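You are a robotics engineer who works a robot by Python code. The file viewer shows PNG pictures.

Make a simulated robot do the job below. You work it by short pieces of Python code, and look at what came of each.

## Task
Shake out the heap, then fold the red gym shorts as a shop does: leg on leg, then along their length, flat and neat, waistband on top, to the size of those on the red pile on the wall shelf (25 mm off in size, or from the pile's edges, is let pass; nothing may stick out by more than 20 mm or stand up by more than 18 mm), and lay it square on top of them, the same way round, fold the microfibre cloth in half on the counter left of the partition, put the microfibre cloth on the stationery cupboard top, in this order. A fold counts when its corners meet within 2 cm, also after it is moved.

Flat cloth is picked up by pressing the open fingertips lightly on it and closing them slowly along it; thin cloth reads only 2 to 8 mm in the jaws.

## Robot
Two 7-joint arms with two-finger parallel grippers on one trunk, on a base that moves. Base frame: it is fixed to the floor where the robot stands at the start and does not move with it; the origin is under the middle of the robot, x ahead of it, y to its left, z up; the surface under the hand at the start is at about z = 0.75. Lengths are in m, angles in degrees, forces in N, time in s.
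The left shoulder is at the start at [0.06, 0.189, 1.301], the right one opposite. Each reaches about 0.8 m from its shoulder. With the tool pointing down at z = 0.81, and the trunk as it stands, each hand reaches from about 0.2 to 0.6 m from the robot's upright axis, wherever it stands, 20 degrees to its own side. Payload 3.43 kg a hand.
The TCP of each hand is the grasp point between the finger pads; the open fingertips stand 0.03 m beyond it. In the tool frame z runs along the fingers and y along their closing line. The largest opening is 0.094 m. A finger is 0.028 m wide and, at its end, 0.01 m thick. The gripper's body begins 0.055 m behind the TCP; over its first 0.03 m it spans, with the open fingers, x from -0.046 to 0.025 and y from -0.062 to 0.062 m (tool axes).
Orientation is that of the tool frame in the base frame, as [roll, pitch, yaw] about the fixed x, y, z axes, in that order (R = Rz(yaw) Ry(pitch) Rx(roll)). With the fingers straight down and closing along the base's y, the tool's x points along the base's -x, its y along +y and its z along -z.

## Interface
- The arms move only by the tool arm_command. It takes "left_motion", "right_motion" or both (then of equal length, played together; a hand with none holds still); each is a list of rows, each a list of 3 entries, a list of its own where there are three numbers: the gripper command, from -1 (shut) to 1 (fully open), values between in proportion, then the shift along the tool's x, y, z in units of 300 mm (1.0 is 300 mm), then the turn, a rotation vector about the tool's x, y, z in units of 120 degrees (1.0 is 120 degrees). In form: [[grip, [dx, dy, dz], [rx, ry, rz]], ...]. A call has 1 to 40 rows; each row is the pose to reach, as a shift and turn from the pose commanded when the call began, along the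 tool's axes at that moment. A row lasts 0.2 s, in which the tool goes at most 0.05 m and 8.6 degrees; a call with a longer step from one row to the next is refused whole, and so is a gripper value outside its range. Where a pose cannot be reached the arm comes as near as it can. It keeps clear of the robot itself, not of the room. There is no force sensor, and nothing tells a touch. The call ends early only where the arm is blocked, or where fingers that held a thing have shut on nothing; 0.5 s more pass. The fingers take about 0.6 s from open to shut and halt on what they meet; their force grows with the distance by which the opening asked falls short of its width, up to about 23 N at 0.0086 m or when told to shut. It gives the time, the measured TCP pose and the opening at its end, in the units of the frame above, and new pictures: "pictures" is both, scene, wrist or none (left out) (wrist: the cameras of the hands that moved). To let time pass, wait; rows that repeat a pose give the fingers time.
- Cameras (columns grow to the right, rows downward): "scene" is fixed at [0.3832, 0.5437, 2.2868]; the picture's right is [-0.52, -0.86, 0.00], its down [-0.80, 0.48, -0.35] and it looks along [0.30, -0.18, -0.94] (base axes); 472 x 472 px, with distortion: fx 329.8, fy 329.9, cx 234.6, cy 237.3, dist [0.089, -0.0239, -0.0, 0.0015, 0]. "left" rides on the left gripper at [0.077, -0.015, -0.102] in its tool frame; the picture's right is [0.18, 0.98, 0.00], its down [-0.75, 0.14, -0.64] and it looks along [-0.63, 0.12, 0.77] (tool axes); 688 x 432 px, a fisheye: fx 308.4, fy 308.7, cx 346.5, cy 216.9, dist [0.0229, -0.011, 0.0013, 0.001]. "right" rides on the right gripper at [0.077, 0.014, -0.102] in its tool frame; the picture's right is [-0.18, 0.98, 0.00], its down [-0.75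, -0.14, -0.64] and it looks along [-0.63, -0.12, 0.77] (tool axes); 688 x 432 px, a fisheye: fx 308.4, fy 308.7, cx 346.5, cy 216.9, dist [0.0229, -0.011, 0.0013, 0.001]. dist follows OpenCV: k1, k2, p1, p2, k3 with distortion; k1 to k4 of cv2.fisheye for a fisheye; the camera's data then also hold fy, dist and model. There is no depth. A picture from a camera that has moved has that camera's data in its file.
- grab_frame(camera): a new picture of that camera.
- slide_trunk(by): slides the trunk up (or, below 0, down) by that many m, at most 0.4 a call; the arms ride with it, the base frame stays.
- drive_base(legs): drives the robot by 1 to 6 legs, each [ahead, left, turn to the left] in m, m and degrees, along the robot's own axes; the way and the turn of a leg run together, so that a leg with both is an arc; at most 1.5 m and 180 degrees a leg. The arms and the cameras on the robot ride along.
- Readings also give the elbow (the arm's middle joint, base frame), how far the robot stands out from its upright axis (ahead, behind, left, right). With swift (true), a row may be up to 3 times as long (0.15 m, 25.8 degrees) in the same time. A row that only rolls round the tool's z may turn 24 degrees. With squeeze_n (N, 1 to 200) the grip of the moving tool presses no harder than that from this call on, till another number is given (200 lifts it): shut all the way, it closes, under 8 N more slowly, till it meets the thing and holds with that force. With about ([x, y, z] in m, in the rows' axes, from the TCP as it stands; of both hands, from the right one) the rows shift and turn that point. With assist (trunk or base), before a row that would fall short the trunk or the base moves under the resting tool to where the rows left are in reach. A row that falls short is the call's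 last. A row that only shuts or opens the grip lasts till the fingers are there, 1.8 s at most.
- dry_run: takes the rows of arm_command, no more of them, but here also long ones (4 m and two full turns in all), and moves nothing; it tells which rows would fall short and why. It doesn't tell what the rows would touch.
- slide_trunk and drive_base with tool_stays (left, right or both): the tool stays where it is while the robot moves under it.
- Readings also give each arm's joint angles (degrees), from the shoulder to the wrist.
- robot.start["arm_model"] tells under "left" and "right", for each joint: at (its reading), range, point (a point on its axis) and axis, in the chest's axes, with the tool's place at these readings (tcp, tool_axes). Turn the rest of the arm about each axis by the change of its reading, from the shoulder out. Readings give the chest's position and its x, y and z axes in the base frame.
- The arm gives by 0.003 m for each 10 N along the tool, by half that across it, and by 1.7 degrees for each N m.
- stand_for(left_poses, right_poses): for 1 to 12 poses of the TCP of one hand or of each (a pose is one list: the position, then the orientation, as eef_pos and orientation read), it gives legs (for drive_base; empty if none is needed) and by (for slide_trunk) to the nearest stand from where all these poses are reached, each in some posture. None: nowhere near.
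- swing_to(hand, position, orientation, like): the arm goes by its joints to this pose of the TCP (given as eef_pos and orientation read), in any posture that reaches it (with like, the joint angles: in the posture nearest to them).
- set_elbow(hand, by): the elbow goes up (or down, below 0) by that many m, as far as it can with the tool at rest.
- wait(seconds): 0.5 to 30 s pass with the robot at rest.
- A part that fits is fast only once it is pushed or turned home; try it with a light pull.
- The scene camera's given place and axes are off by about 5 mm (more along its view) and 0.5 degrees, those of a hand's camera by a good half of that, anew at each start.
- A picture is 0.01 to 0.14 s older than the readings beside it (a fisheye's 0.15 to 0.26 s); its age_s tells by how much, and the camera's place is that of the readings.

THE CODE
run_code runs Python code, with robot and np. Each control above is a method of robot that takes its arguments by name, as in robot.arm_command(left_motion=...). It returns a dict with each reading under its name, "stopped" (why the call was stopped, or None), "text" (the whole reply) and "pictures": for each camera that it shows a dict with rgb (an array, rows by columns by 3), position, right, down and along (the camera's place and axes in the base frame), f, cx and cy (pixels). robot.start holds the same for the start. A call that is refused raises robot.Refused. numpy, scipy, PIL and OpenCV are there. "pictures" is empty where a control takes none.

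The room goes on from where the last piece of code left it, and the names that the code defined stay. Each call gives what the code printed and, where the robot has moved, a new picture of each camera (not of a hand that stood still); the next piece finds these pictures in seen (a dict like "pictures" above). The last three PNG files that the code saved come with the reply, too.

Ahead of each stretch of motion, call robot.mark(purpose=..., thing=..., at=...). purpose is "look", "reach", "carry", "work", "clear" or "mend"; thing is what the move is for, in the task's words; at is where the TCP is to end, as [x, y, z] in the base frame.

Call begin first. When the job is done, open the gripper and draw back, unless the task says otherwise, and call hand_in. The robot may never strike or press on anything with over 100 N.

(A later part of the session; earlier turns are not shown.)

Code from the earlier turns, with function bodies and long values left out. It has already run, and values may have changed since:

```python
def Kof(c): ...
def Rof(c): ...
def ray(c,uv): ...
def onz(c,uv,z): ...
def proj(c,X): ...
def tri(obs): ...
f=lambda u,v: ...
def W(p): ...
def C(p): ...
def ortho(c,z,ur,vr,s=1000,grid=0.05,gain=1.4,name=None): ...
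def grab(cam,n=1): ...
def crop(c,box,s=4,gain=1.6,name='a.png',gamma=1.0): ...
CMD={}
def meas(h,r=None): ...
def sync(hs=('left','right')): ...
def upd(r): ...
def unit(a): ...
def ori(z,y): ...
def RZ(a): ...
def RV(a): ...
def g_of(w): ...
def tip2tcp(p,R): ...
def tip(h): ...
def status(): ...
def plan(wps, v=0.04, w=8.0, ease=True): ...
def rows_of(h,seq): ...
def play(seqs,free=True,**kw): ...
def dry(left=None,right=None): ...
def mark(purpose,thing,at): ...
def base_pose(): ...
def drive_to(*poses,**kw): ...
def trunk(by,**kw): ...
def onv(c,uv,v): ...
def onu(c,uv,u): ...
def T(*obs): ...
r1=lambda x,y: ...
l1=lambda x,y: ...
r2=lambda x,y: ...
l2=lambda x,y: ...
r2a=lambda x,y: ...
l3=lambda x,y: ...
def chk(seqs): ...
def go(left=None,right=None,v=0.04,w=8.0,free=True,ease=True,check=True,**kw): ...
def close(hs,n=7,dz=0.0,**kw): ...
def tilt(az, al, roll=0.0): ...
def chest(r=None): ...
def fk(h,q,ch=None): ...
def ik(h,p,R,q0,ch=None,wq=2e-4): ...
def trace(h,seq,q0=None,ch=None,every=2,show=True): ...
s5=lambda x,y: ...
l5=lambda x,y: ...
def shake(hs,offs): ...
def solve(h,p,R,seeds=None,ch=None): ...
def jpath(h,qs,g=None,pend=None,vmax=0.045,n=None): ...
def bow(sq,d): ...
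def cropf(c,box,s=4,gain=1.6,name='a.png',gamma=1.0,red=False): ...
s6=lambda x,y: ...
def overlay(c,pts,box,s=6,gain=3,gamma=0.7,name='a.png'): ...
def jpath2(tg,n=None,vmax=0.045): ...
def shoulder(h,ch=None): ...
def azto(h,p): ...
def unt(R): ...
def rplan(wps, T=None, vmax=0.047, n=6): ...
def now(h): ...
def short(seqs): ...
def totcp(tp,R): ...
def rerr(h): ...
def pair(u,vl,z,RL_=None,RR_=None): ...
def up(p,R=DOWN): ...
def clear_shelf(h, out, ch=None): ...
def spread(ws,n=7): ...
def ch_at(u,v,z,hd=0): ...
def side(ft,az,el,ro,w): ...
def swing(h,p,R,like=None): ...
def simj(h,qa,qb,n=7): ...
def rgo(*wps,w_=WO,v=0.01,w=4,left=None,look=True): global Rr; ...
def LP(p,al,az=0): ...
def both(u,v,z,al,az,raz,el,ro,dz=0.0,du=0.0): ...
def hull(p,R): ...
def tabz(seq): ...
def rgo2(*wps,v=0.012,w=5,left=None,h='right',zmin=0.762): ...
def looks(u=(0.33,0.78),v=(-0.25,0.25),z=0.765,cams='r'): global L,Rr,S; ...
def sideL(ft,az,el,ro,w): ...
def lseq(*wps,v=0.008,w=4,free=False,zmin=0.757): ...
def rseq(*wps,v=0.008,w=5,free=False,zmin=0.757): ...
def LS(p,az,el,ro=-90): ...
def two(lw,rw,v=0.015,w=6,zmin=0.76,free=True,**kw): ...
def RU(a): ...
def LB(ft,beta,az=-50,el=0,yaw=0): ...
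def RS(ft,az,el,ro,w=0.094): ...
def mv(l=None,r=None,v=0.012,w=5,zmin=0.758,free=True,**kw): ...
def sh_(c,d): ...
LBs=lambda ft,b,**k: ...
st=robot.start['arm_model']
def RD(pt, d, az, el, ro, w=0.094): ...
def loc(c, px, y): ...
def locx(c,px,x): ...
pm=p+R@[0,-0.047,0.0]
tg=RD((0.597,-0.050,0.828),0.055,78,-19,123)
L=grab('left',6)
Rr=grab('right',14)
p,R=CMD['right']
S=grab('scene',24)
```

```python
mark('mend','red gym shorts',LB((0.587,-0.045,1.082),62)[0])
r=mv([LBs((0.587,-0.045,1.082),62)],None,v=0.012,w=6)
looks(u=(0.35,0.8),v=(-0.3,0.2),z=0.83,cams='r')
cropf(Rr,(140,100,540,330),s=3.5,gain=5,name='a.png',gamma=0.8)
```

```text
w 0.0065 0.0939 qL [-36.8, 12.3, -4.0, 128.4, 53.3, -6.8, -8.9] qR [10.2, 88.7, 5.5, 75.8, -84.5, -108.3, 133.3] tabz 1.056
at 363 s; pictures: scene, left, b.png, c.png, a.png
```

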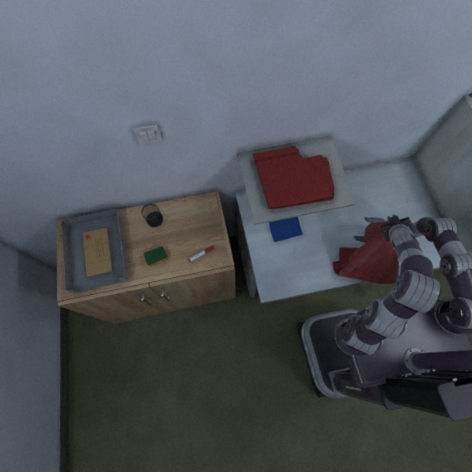

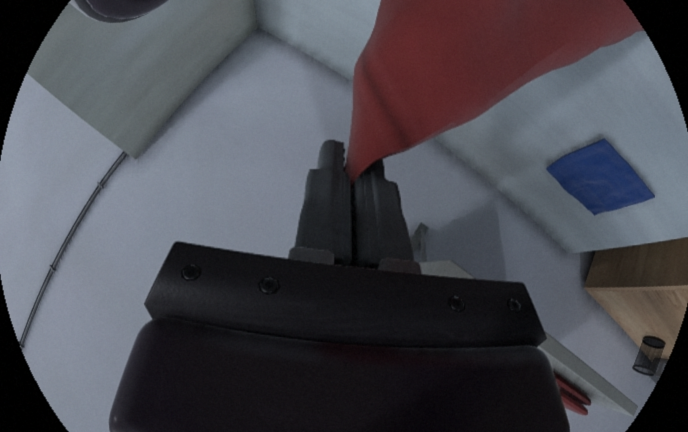

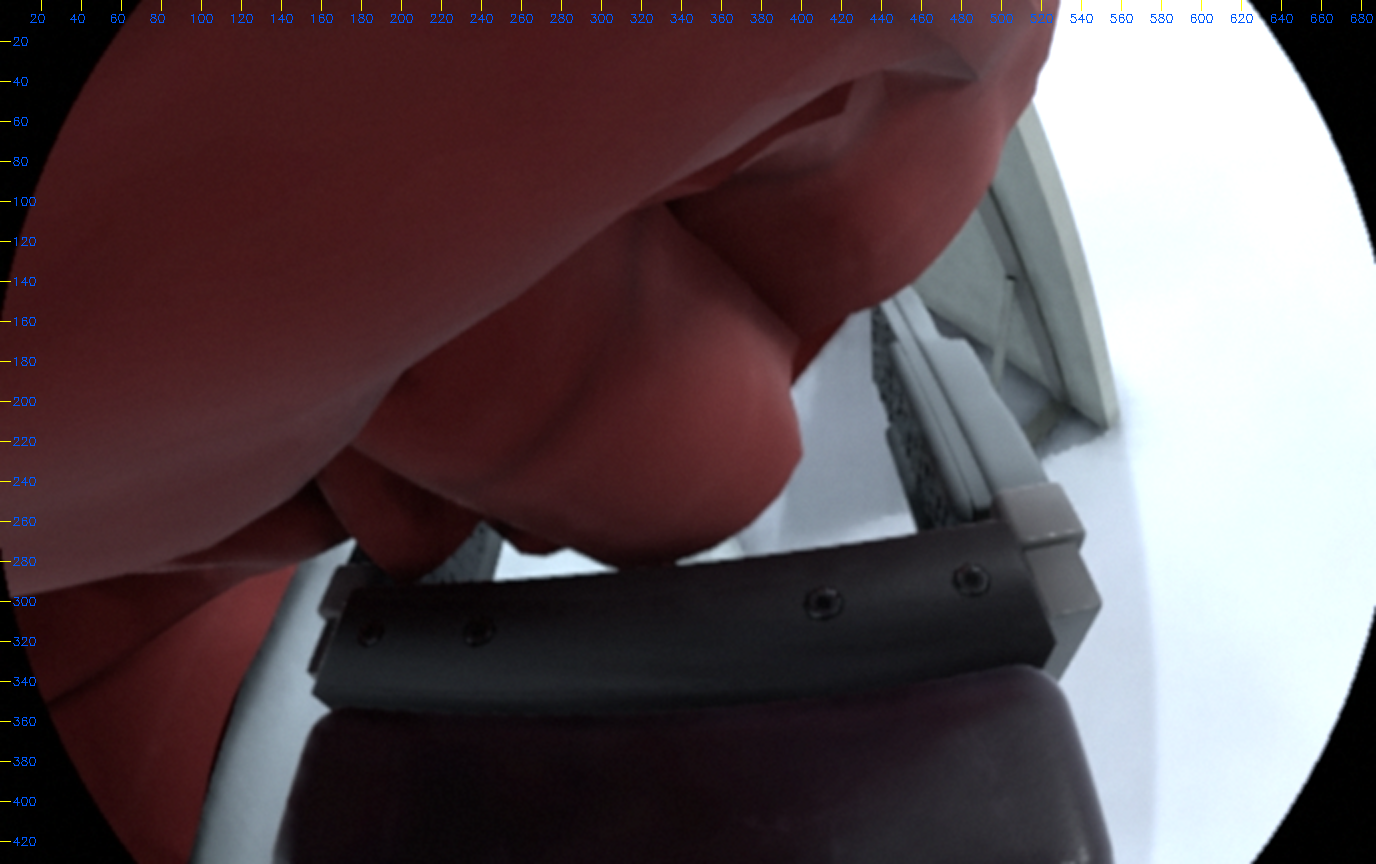

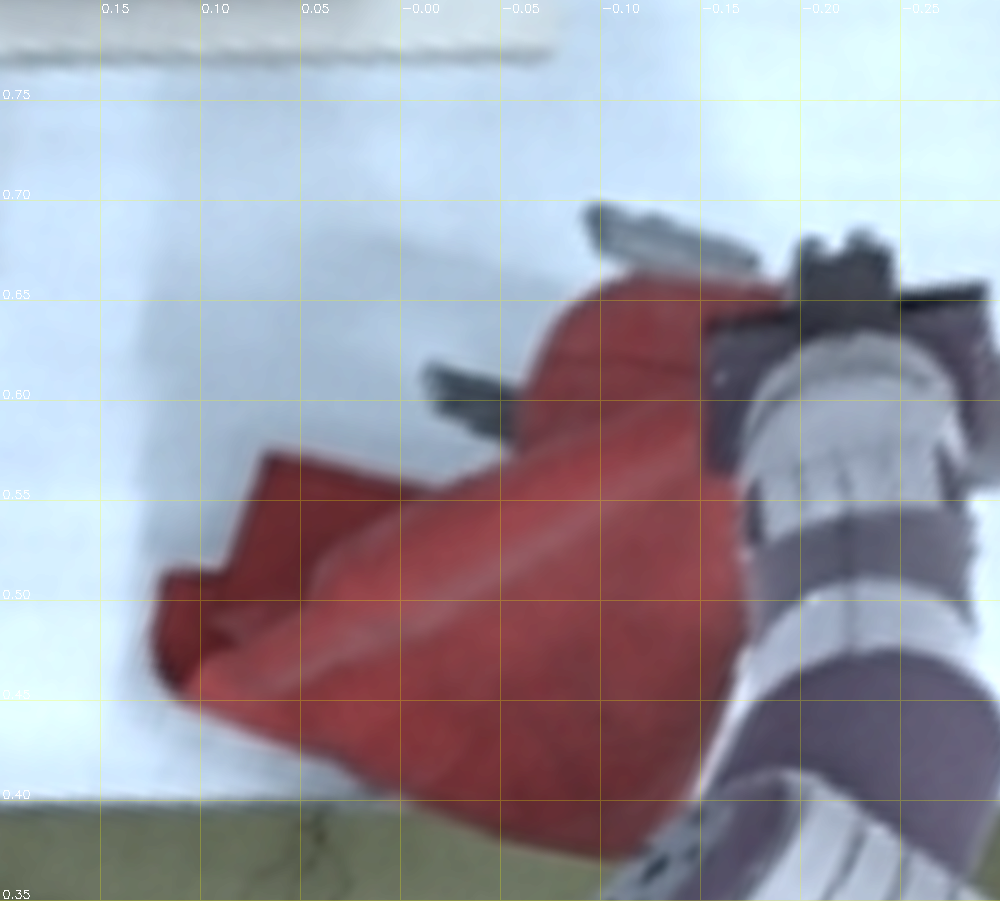

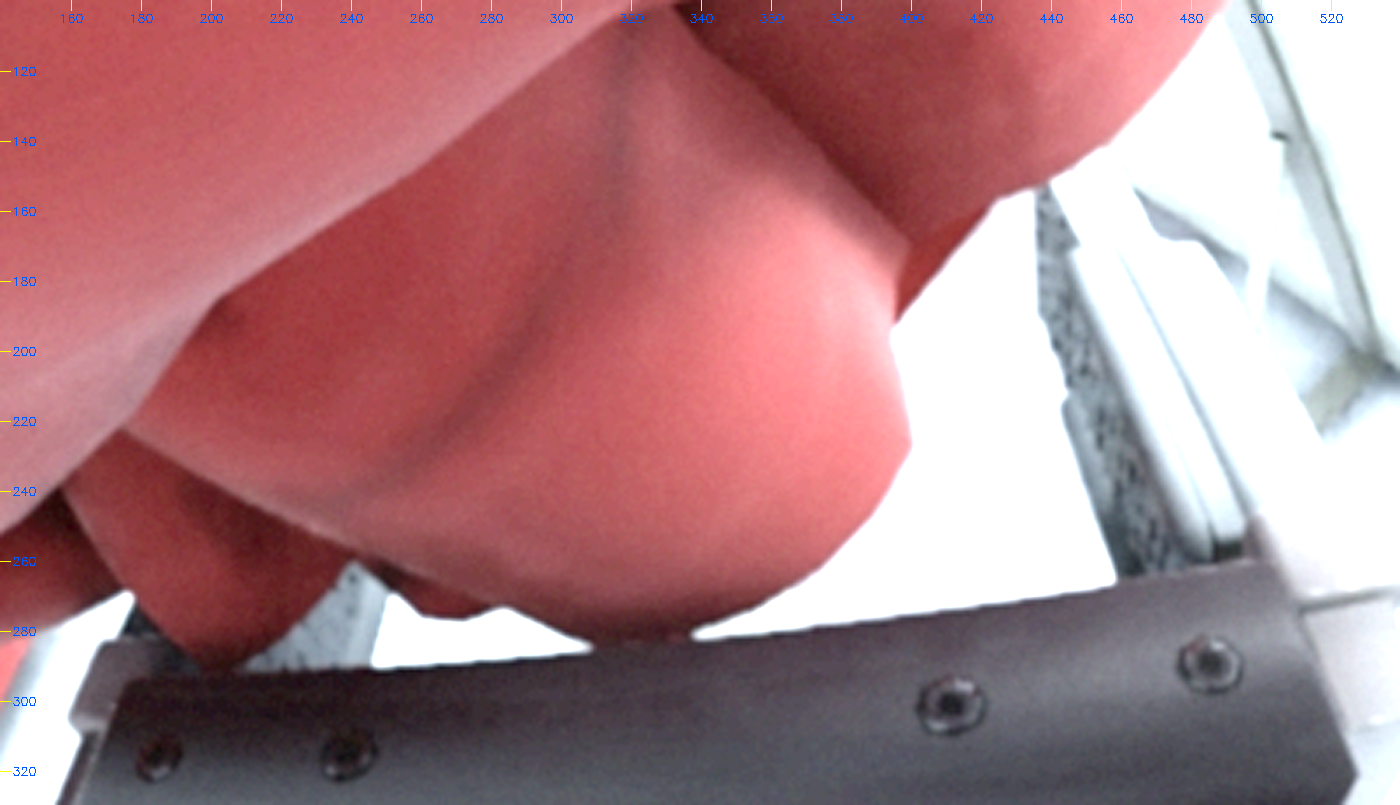

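```python
lw=[LBs((0.592,-0.035,1.02),62),LBs((0.605,0.0,0.93),58),LBs((0.63,0.07,0.84),48),LBs((0.645,0.13,0.785),40)]
rw=[RD((0.597,-0.12,0.815),0.055,78,-3,115),RD((0.59,-0.19,0.84),0.055,75,15,100),RD((0.59,-0.20,0.89),0.055,75,40,95),RD((0.58,-0.17,0.94),0.055,80,62,90)]
s=plan({'left':lw,'right':rw},v=0.025,w=7)
print(short(s),tabz(s['left']),tabz(s['right']))
tr=trace('left',s['left'],every=4); tr=trace('right',s['right'],every=4)
```

```text
[] 0.776 0.772
0 [-37.  11.   2. 126.  43.  -8.   1.] err 0.000 0.0 elb [0.27 0.15 1.41] wr [0.44 0.03 1.24]
4 [-30.  16.  20. 123.  -1. -28.  43.] err 0.000 0.0 elb [0.34 0.13 1.37] wr [0.45 0.06 1.13]
8 [-16.  31.  28. 117. -21. -50.  51.] err 0.000 0.0 elb [0.42 0.15 1.3 ] wr [0.47 0.14 1.03]
12 [  3.  50.  30. 104. -43. -61.  56.] err 0.000 0.0 elb [0.47 0.23 1.21] wr [0.49 0.23 0.94]
14 [  9.  56.  29.  99. -50. -63.  58.] err 0.000 0.0 elb [0.48 0.26 1.18] wr [0.49 0.26 0.91]
0 [  12.   88.    5.   76.  -87. -106.  133.] err 0.000 0.0 elb [ 0.5  -0.23  1.07] wr [ 0.58 -0.25  0.81]
4 [  25.   74.    7.   86. -103.  -86.  120.] err 0.000 0.0 elb [ 0.48 -0.3   1.15] wr [ 0.57 -0.34  0.89]
8 [  24.   57.    7.   99. -108.  -66.  116.] err 0.000 0.0 elb [ 0.46 -0.29  1.24] wr [ 0.56 -0.33  0.99]
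12 [  14.   41.    3.  110. -121.  -44.  130.] err 0.000 0.0 elb [ 0.43 -0.22  1.32] wr [ 0.57 -0.26  1.09]
14 [   7.   37.    1.  113. -131.  -38.  141.] err 0.000 0.0 elb [ 0.41 -0.19  1.34] wr [ 0.57 -0.21  1.12]
at 363 s; pictures: scene
```

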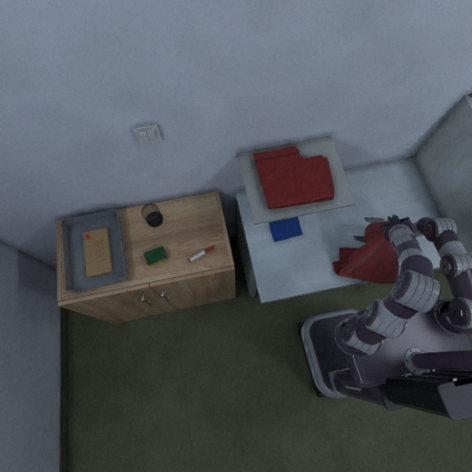

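```python
mark('mend','red gym shorts',lw[-1][0])
r=mv(lw,rw,v=0.025,w=7)
looks(u=(0.33,0.8),v=(-0.3,0.25),z=0.77,cams='lr')
```

```text
w 0.0065 0.0939 qL [9.5, 57.2, 25.8, 101.9, -50.2, -63.3, 56.9] qR [7.0, 34.5, 5.0, 111.5, -130.3, -37.8, 141.0] tabz 0.772
at 366 s; pictures: scene, right, left, b.png, a.png, c.png
```

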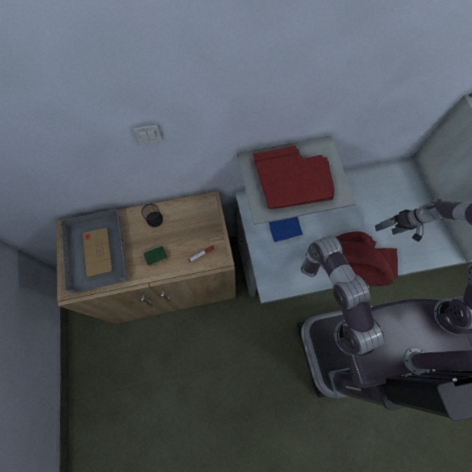

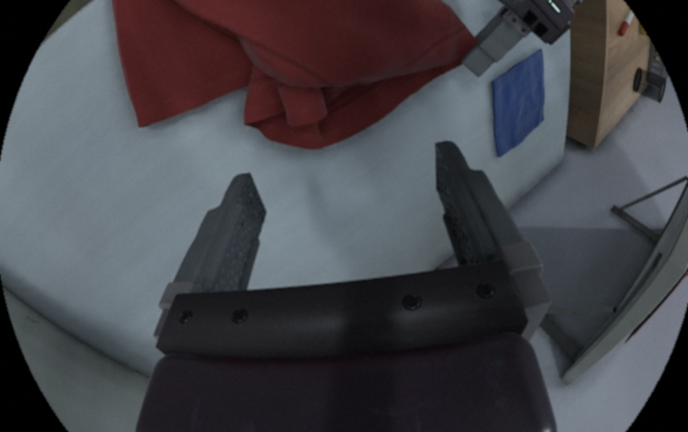

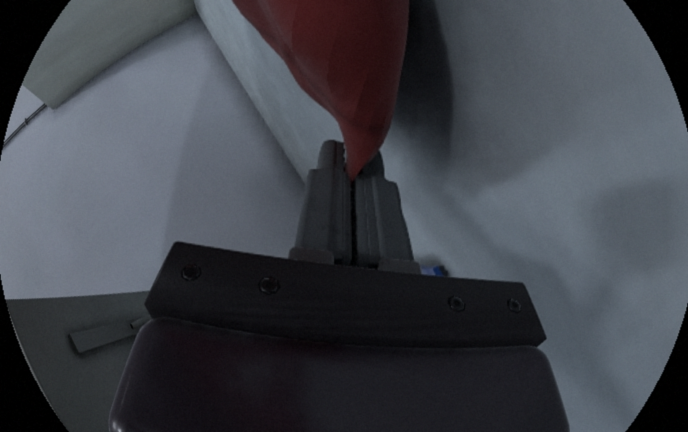

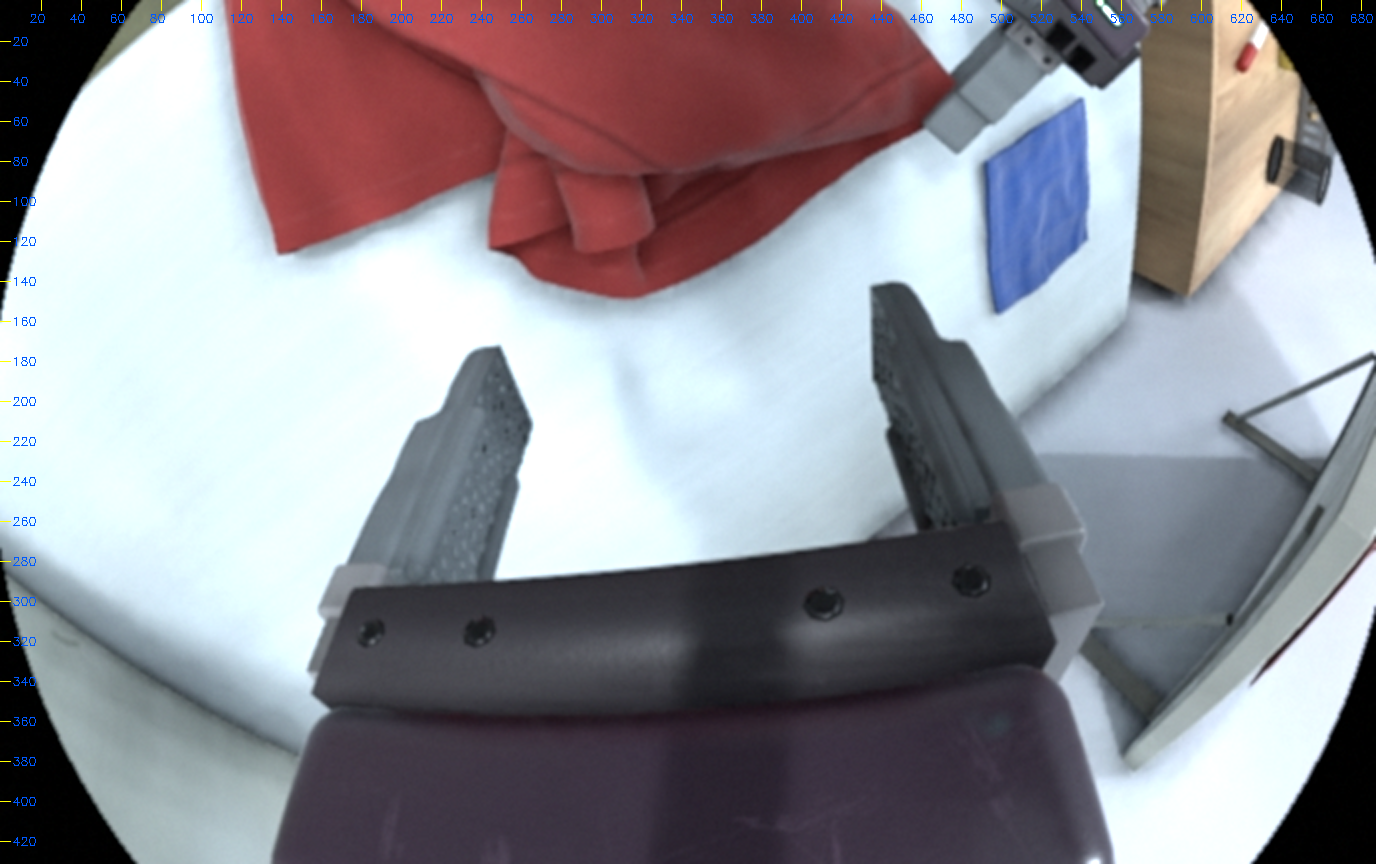

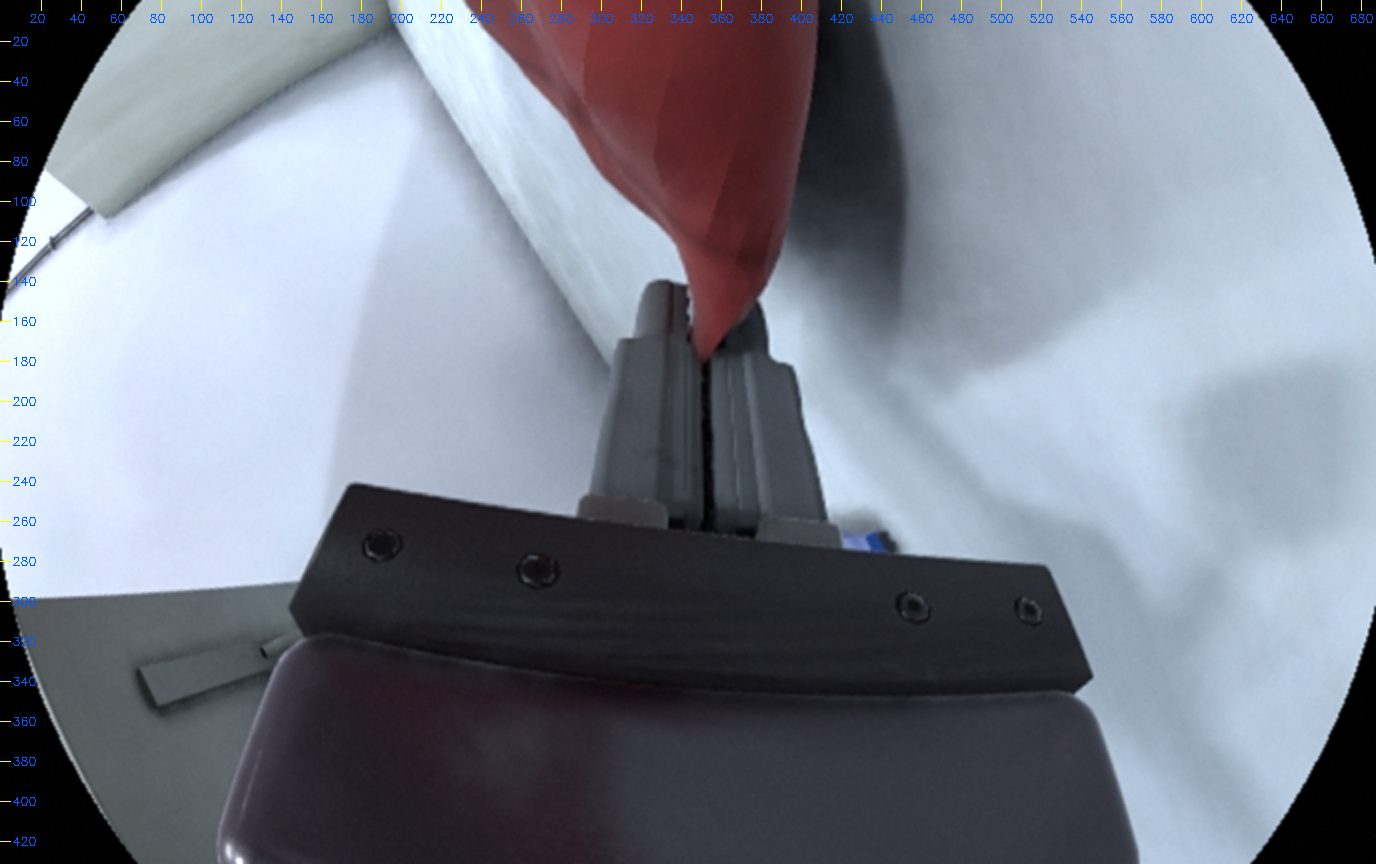

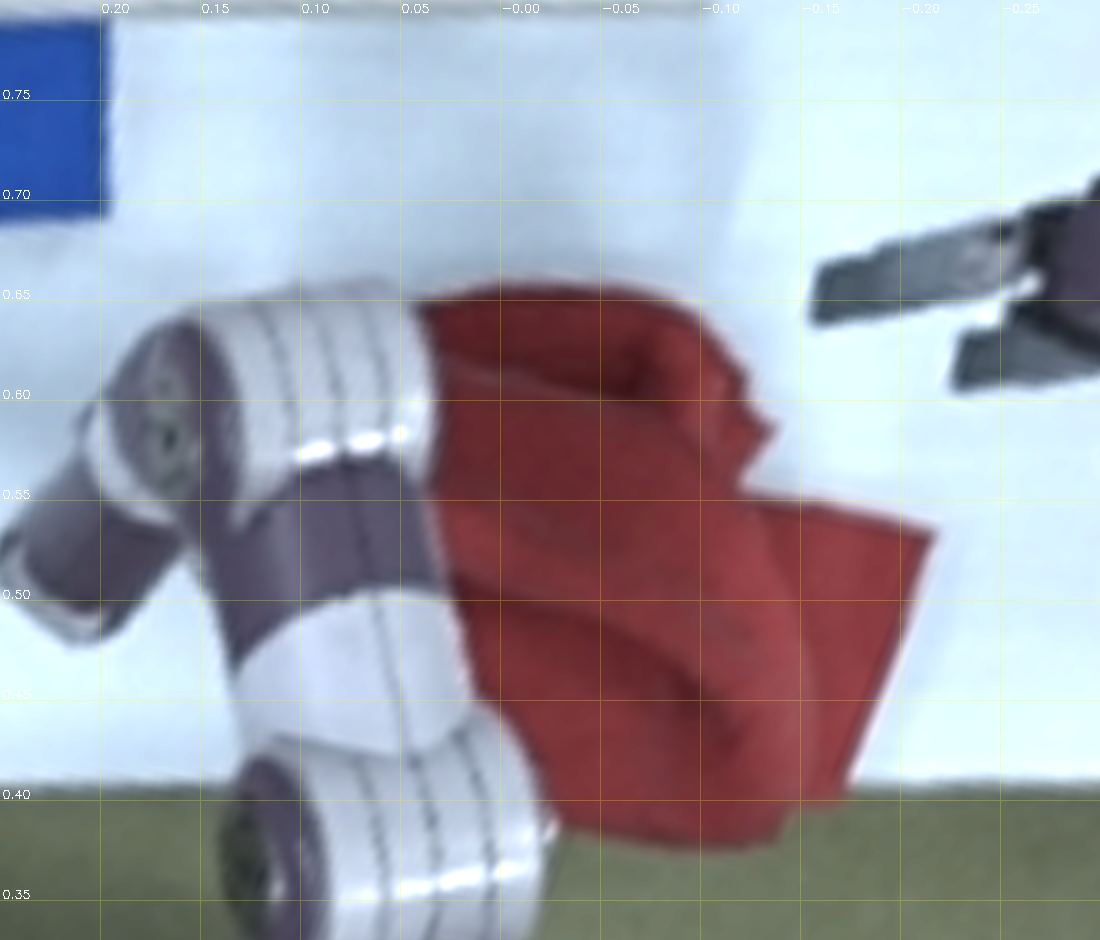

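```python
Rr=grab('right',16); R7=Rr
cropf(Rr,(200,0,480,170),s=5,gain=3,name='a.png',gamma=0.9)
ortho(Rr,0.77,(0.45,0.72),(-0.22,0.15),s=3500,gain=2.8,name='b.png')
S=grab('scene',24); S7=S; ortho(S,0.77,(0.45,0.72),(-0.22,0.15),s=3500,gain=2.4,name='c.png')
print(C(Rr['position']))
```

```text
[ 0.5066 -0.1375  1.0364]
at 366 s; pictures: a.png, b.png, c.png
```

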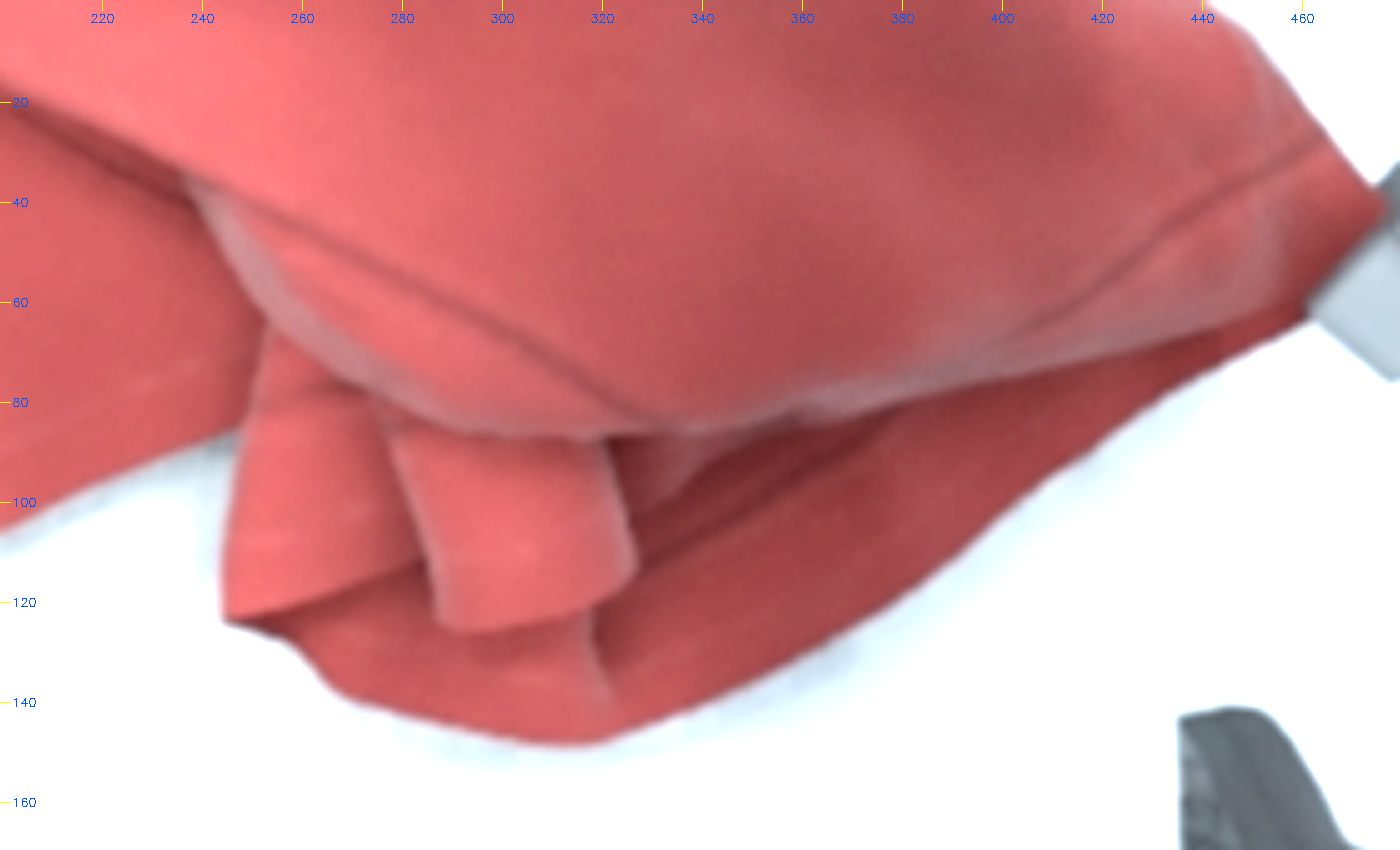

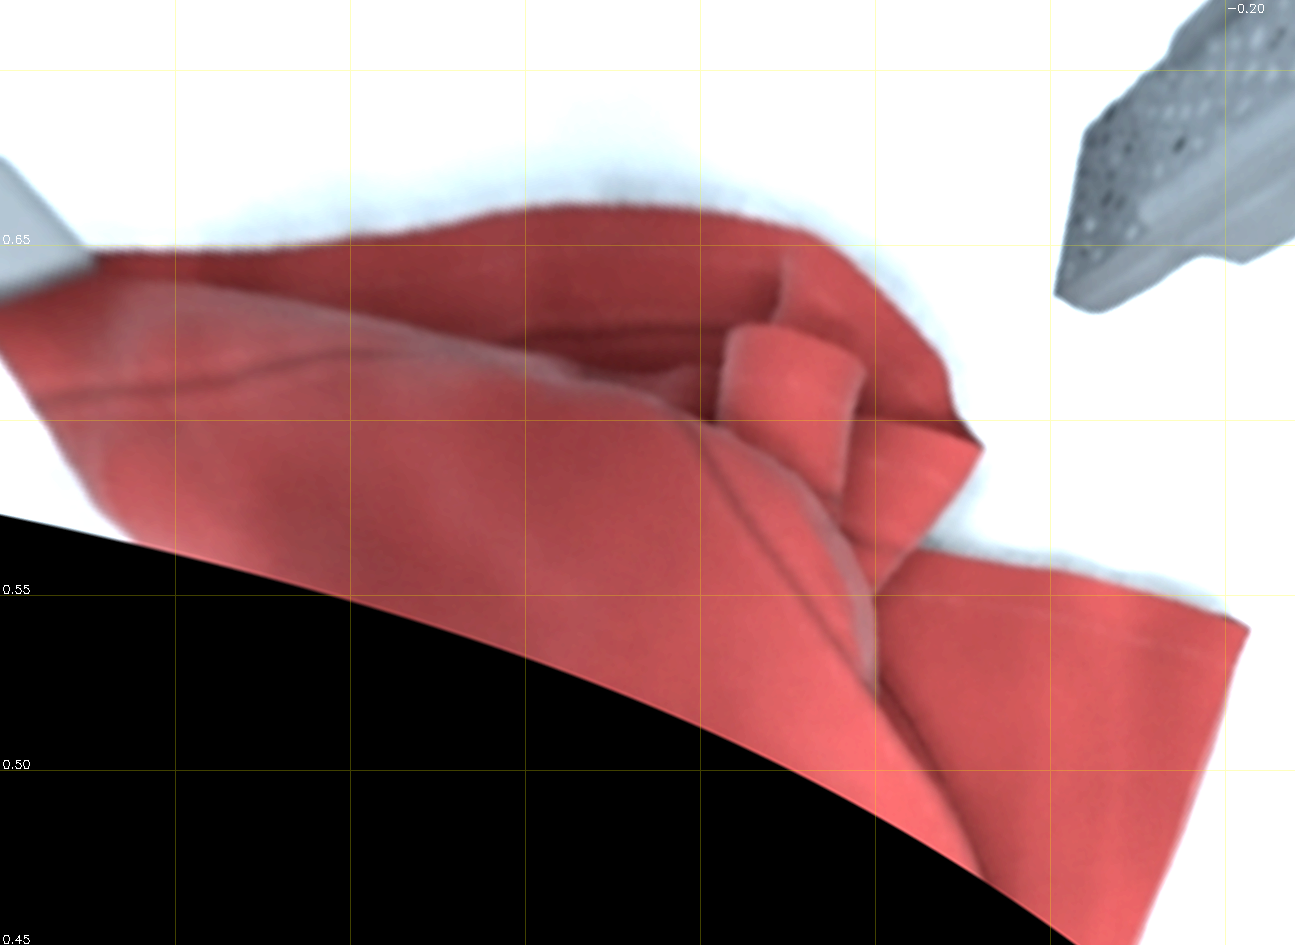

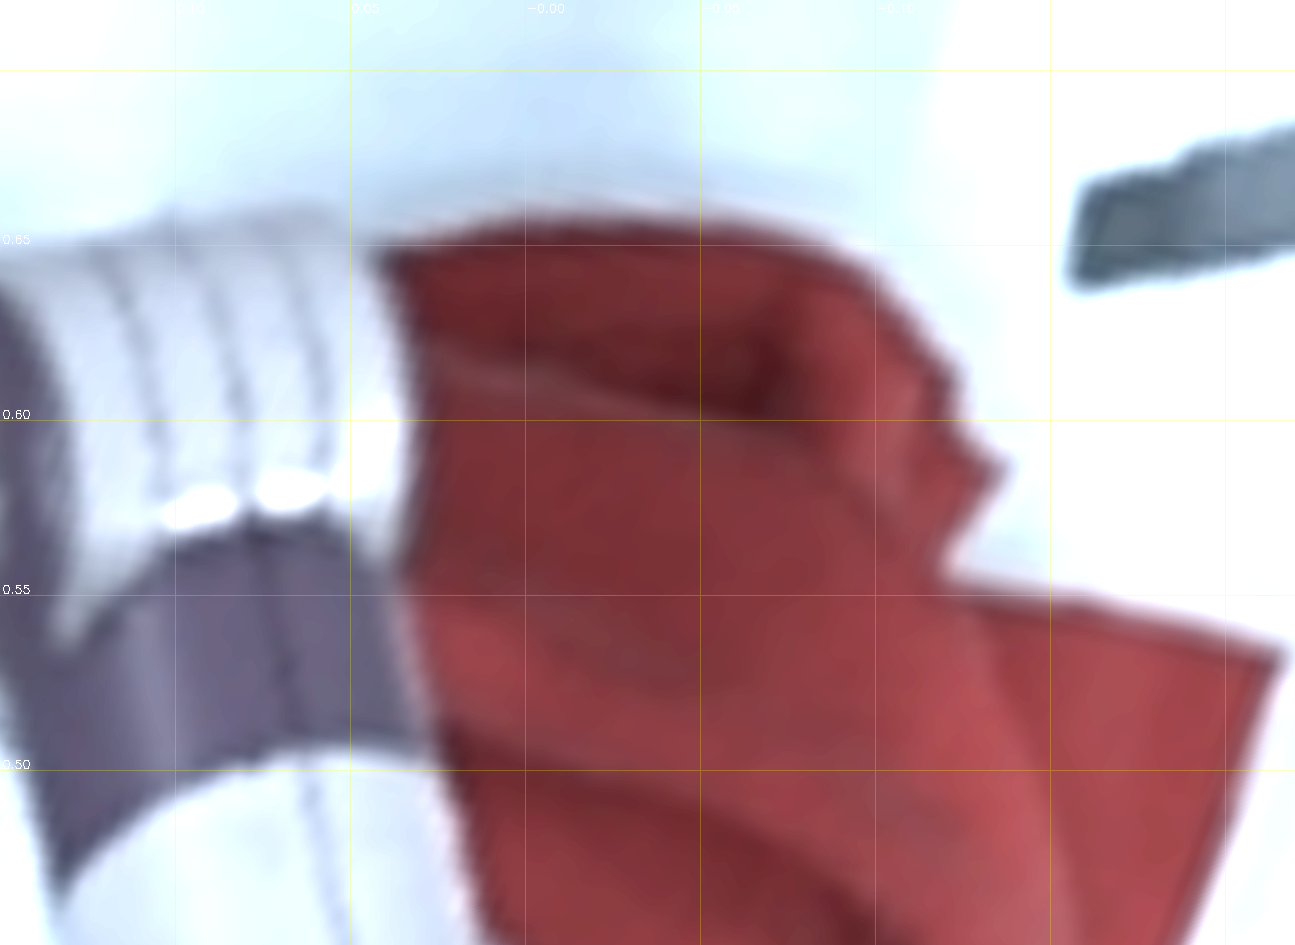

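```python
lw=[LBs((0.60,0.07,0.88),55),LBs((0.55,0.03,1.03),75,yaw=-15),LBs((0.53,0.03,1.17),90,yaw=-40),LBs((0.53,0.04,1.30),90,yaw=-60)]
def RT(t,az,el,ro,w=0.094):
    R=tilt(az,90-el,ro); return up(np.array(t,float),R),R,(g_of(w) if w>0.009 else -1.0)
rw=[RT((0.60,-0.17,0.96),80,55,90),RT((0.60,-0.19,1.00),78,40,95),RT((0.60,-0.20,1.05),76,25,100),RT((0.60,-0.20,1.10),75,15,110)]
s=plan({'left':lw,'right':rw},v=0.03,w=7)
print(short(s),tabz(s['left']),tabz(s['right']),len(s['left']))
tr=trace('left',s['left'],every=4); print(clear_shelf('left',tr)); tr=trace('right',s['right'],every=4)
print(st['left']['range'],st['right']['range'])
```

```text
[] 0.785 0.963 19
0 [  8.  55.  26. 104. -48. -63.  56.] err 0.000 0.0 elb [0.48 0.25 1.19] wr [0.49 0.25 0.92]
4 [-11.  29.  25. 126. -23. -51.  46.] err 0.000 0.0 elb [0.41 0.17 1.31] wr [0.45 0.16 1.04]
8 [-24.   6.  13. 136. -19. -19.  38.] err 0.000 0.0 elb [0.28 0.17 1.41] wr [0.42 0.11 1.18]
12 [ -24.   -1.  -14.  139. -150.  -19.  147.] err 0.000 0.0 elb [0.18 0.22 1.43] wr [0.41 0.12 1.31]
16 [ -14.    1.  -23.  117. -150.  -56.  129.] err 0.000 0.0 elb [0.17 0.22 1.43] wr [0.43 0.15 1.44]
18 [ -10.    4.  -24.  107. -148.  -68.  125.] err 0.000 0.0 elb [0.18 0.21 1.43] wr [0.45 0.17 1.48]
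0.141
0 [   9.   35.    5.  111. -131.  -39.  141.] err 0.000 0.0 elb [ 0.41 -0.2   1.34] wr [ 0.57 -0.22  1.12]
4 [  21.   36.    1.  106. -135.  -55.  138.] err 0.000 0.0 elb [ 0.4  -0.24  1.35] wr [ 0.58 -0.31  1.15]
8 [  28.   37.    1.  103. -129.  -66.  135.] err 0.000 0.0 elb [ 0.39 -0.27  1.34] wr [ 0.56 -0.36  1.15]
12 [  33.   39.   -0.  101. -123.  -79.  136.] err 0.000 0.0 elb [ 0.39 -0.29  1.34] wr [ 0.55 -0.4   1.15]
16 [  36.   39.   -1.  101. -117.  -90.  145.] err 0.000 0.0 elb [ 0.38 -0.3   1.34] wr [ 0.54 -0.42  1.16]
18 [  36.   39.   -1.  101. -116.  -92.  148.] err 0.000 0.0 elb [ 0.37 -0.3   1.34] wr [ 0.54 -0.42  1.16]
[[-129.0, 129.0], [-18.0, 155.0], [-26.0, 95.0], [2.0, 147.0], [-164.0, 164.0], [-115.0, 55.0], [-172.0, 172.0]] [[-129.0, 129.0], [-18.0, 155.0], [-26.0, 95.0], [2.0, 147.0], [-164.0, 164.0], [-115.0, 55.0], [-172.0, 172.0]]
at 366 s; pictures: scene
```

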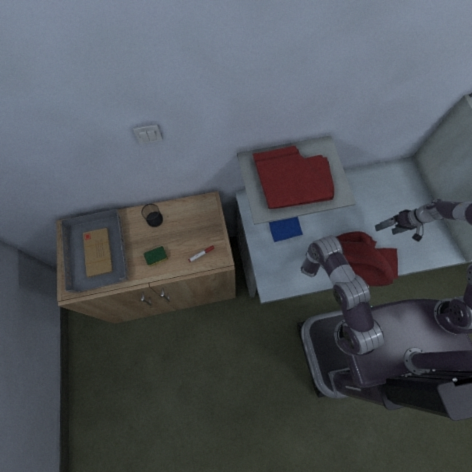

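```python
def LT(t,az,el,ro,w=0.0):
    R=tilt(az,90-el,ro); return up(np.array(t,float),R),R,(g_of(w) if w>0.009 else -1.0)
def aer(R):
    z=R[:,2]; az=np.degrees(np.arctan2(z[1],z[0])); el=np.degrees(-np.arcsin(z[2])); M=tilt(az,90-el,0).T@R
    return round(az,1),round(el,1),round(np.degrees(np.arctan2(M[1,0],M[0,0])),1)
print(aer(CMD['left'][1]),aer(CMD['right'][1]))
lw=[LT((0.60,0.08,0.88),-45,30,-50),LT((0.55,0.05,1.03),-55,28,-35),LT((0.53,0.05,1.17),-62,26,-20),LT((0.525,0.06,1.30),-68,25,-5)]
rw=[RT((0.60,-0.15,0.96),78,55,90),RT((0.60,-0.16,1.00),76,42,92),RT((0.60,-0.17,1.05),73,30,95),RT((0.60,-0.17,1.09),70,20,100)]
s=plan({'left':lw,'right':rw},v=0.03,w=7)
tr=trace('left',s['left'],every=4); print(clear_shelf('left',tr)); tr2=trace('right',s['right'],every=6)
assert max(abs(t[0][5]) for t in tr)<113 and min(abs(t[0][5]) for t in tr)>20
mark('mend','red gym shorts',lw[-1][0])
r=mv(lw,rw,v=0.03,w=7)
looks(u=(0.25,0.8),v=(-0.3,0.3),z=1.0,cams='lr')
```

```text
(np.float64(-42.6), np.float64(30.0), np.float64(-61.4)) (np.float64(79.2), np.float64(62.1), np.float64(89.4))
0 [  9.  55.  26. 104. -49. -63.  56.] err 0.000 0.0 elb [0.48 0.26 1.19] wr [0.49 0.26 0.92]
4 [  2.  33.  27. 124. -48. -63.  44.] err 0.000 0.0 elb [0.43 0.22 1.29] wr [0.45 0.22 1.02]
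8 [  2.  11.  17. 137. -66. -54.  51.] err 0.000 0.0 elb [0.32 0.22 1.39] wr [0.43 0.22 1.14]
12 [  5.  -3.   2. 136. -95. -56.  73.] err 0.000 0.0 elb [0.21 0.21 1.43] wr [0.43 0.24 1.27]
16 [  10.   -4.   -9.  119. -112.  -72.   86.] err 0.000 0.0 elb [0.18 0.21 1.43] wr [0.44 0.26 1.39]
17 [  10.   -4.   -9.  117. -112.  -74.   87.] err 0.000 0.0 elb [0.18 0.21 1.43] wr [0.45 0.26 1.4 ]
0.14
0 [   8.   35.    5.  111. -131.  -39.  141.] err 0.000 0.0 elb [ 0.41 -0.2   1.34] wr [ 0.57 -0.22  1.13]
6 [  22.   34.    2.  108. -127.  -58.  135.] err 0.000 0.0 elb [ 0.39 -0.24  1.35] wr [ 0.56 -0.31  1.16]
12 [  30.   33.    1.  107. -119.  -74.  134.] err 0.000 0.0 elb [ 0.37 -0.27  1.36] wr [ 0.54 -0.36  1.17]
17 [  33.   32.    1.  109. -112.  -82.  137.] err 0.000 0.0 elb [ 0.36 -0.27  1.36] wr [ 0.52 -0.38  1.17]
w 0.0065 0.0939 qL [11.2, -4.7, -7.8, 116.8, -112.0, -74.6, 86.2] qR [32.9, 31.3, 1.9, 108.5, -112.3, -82.1, 137.7] tabz 0.785
at 373 s; pictures: scene, right, left, b.png, a.png, c.png
```

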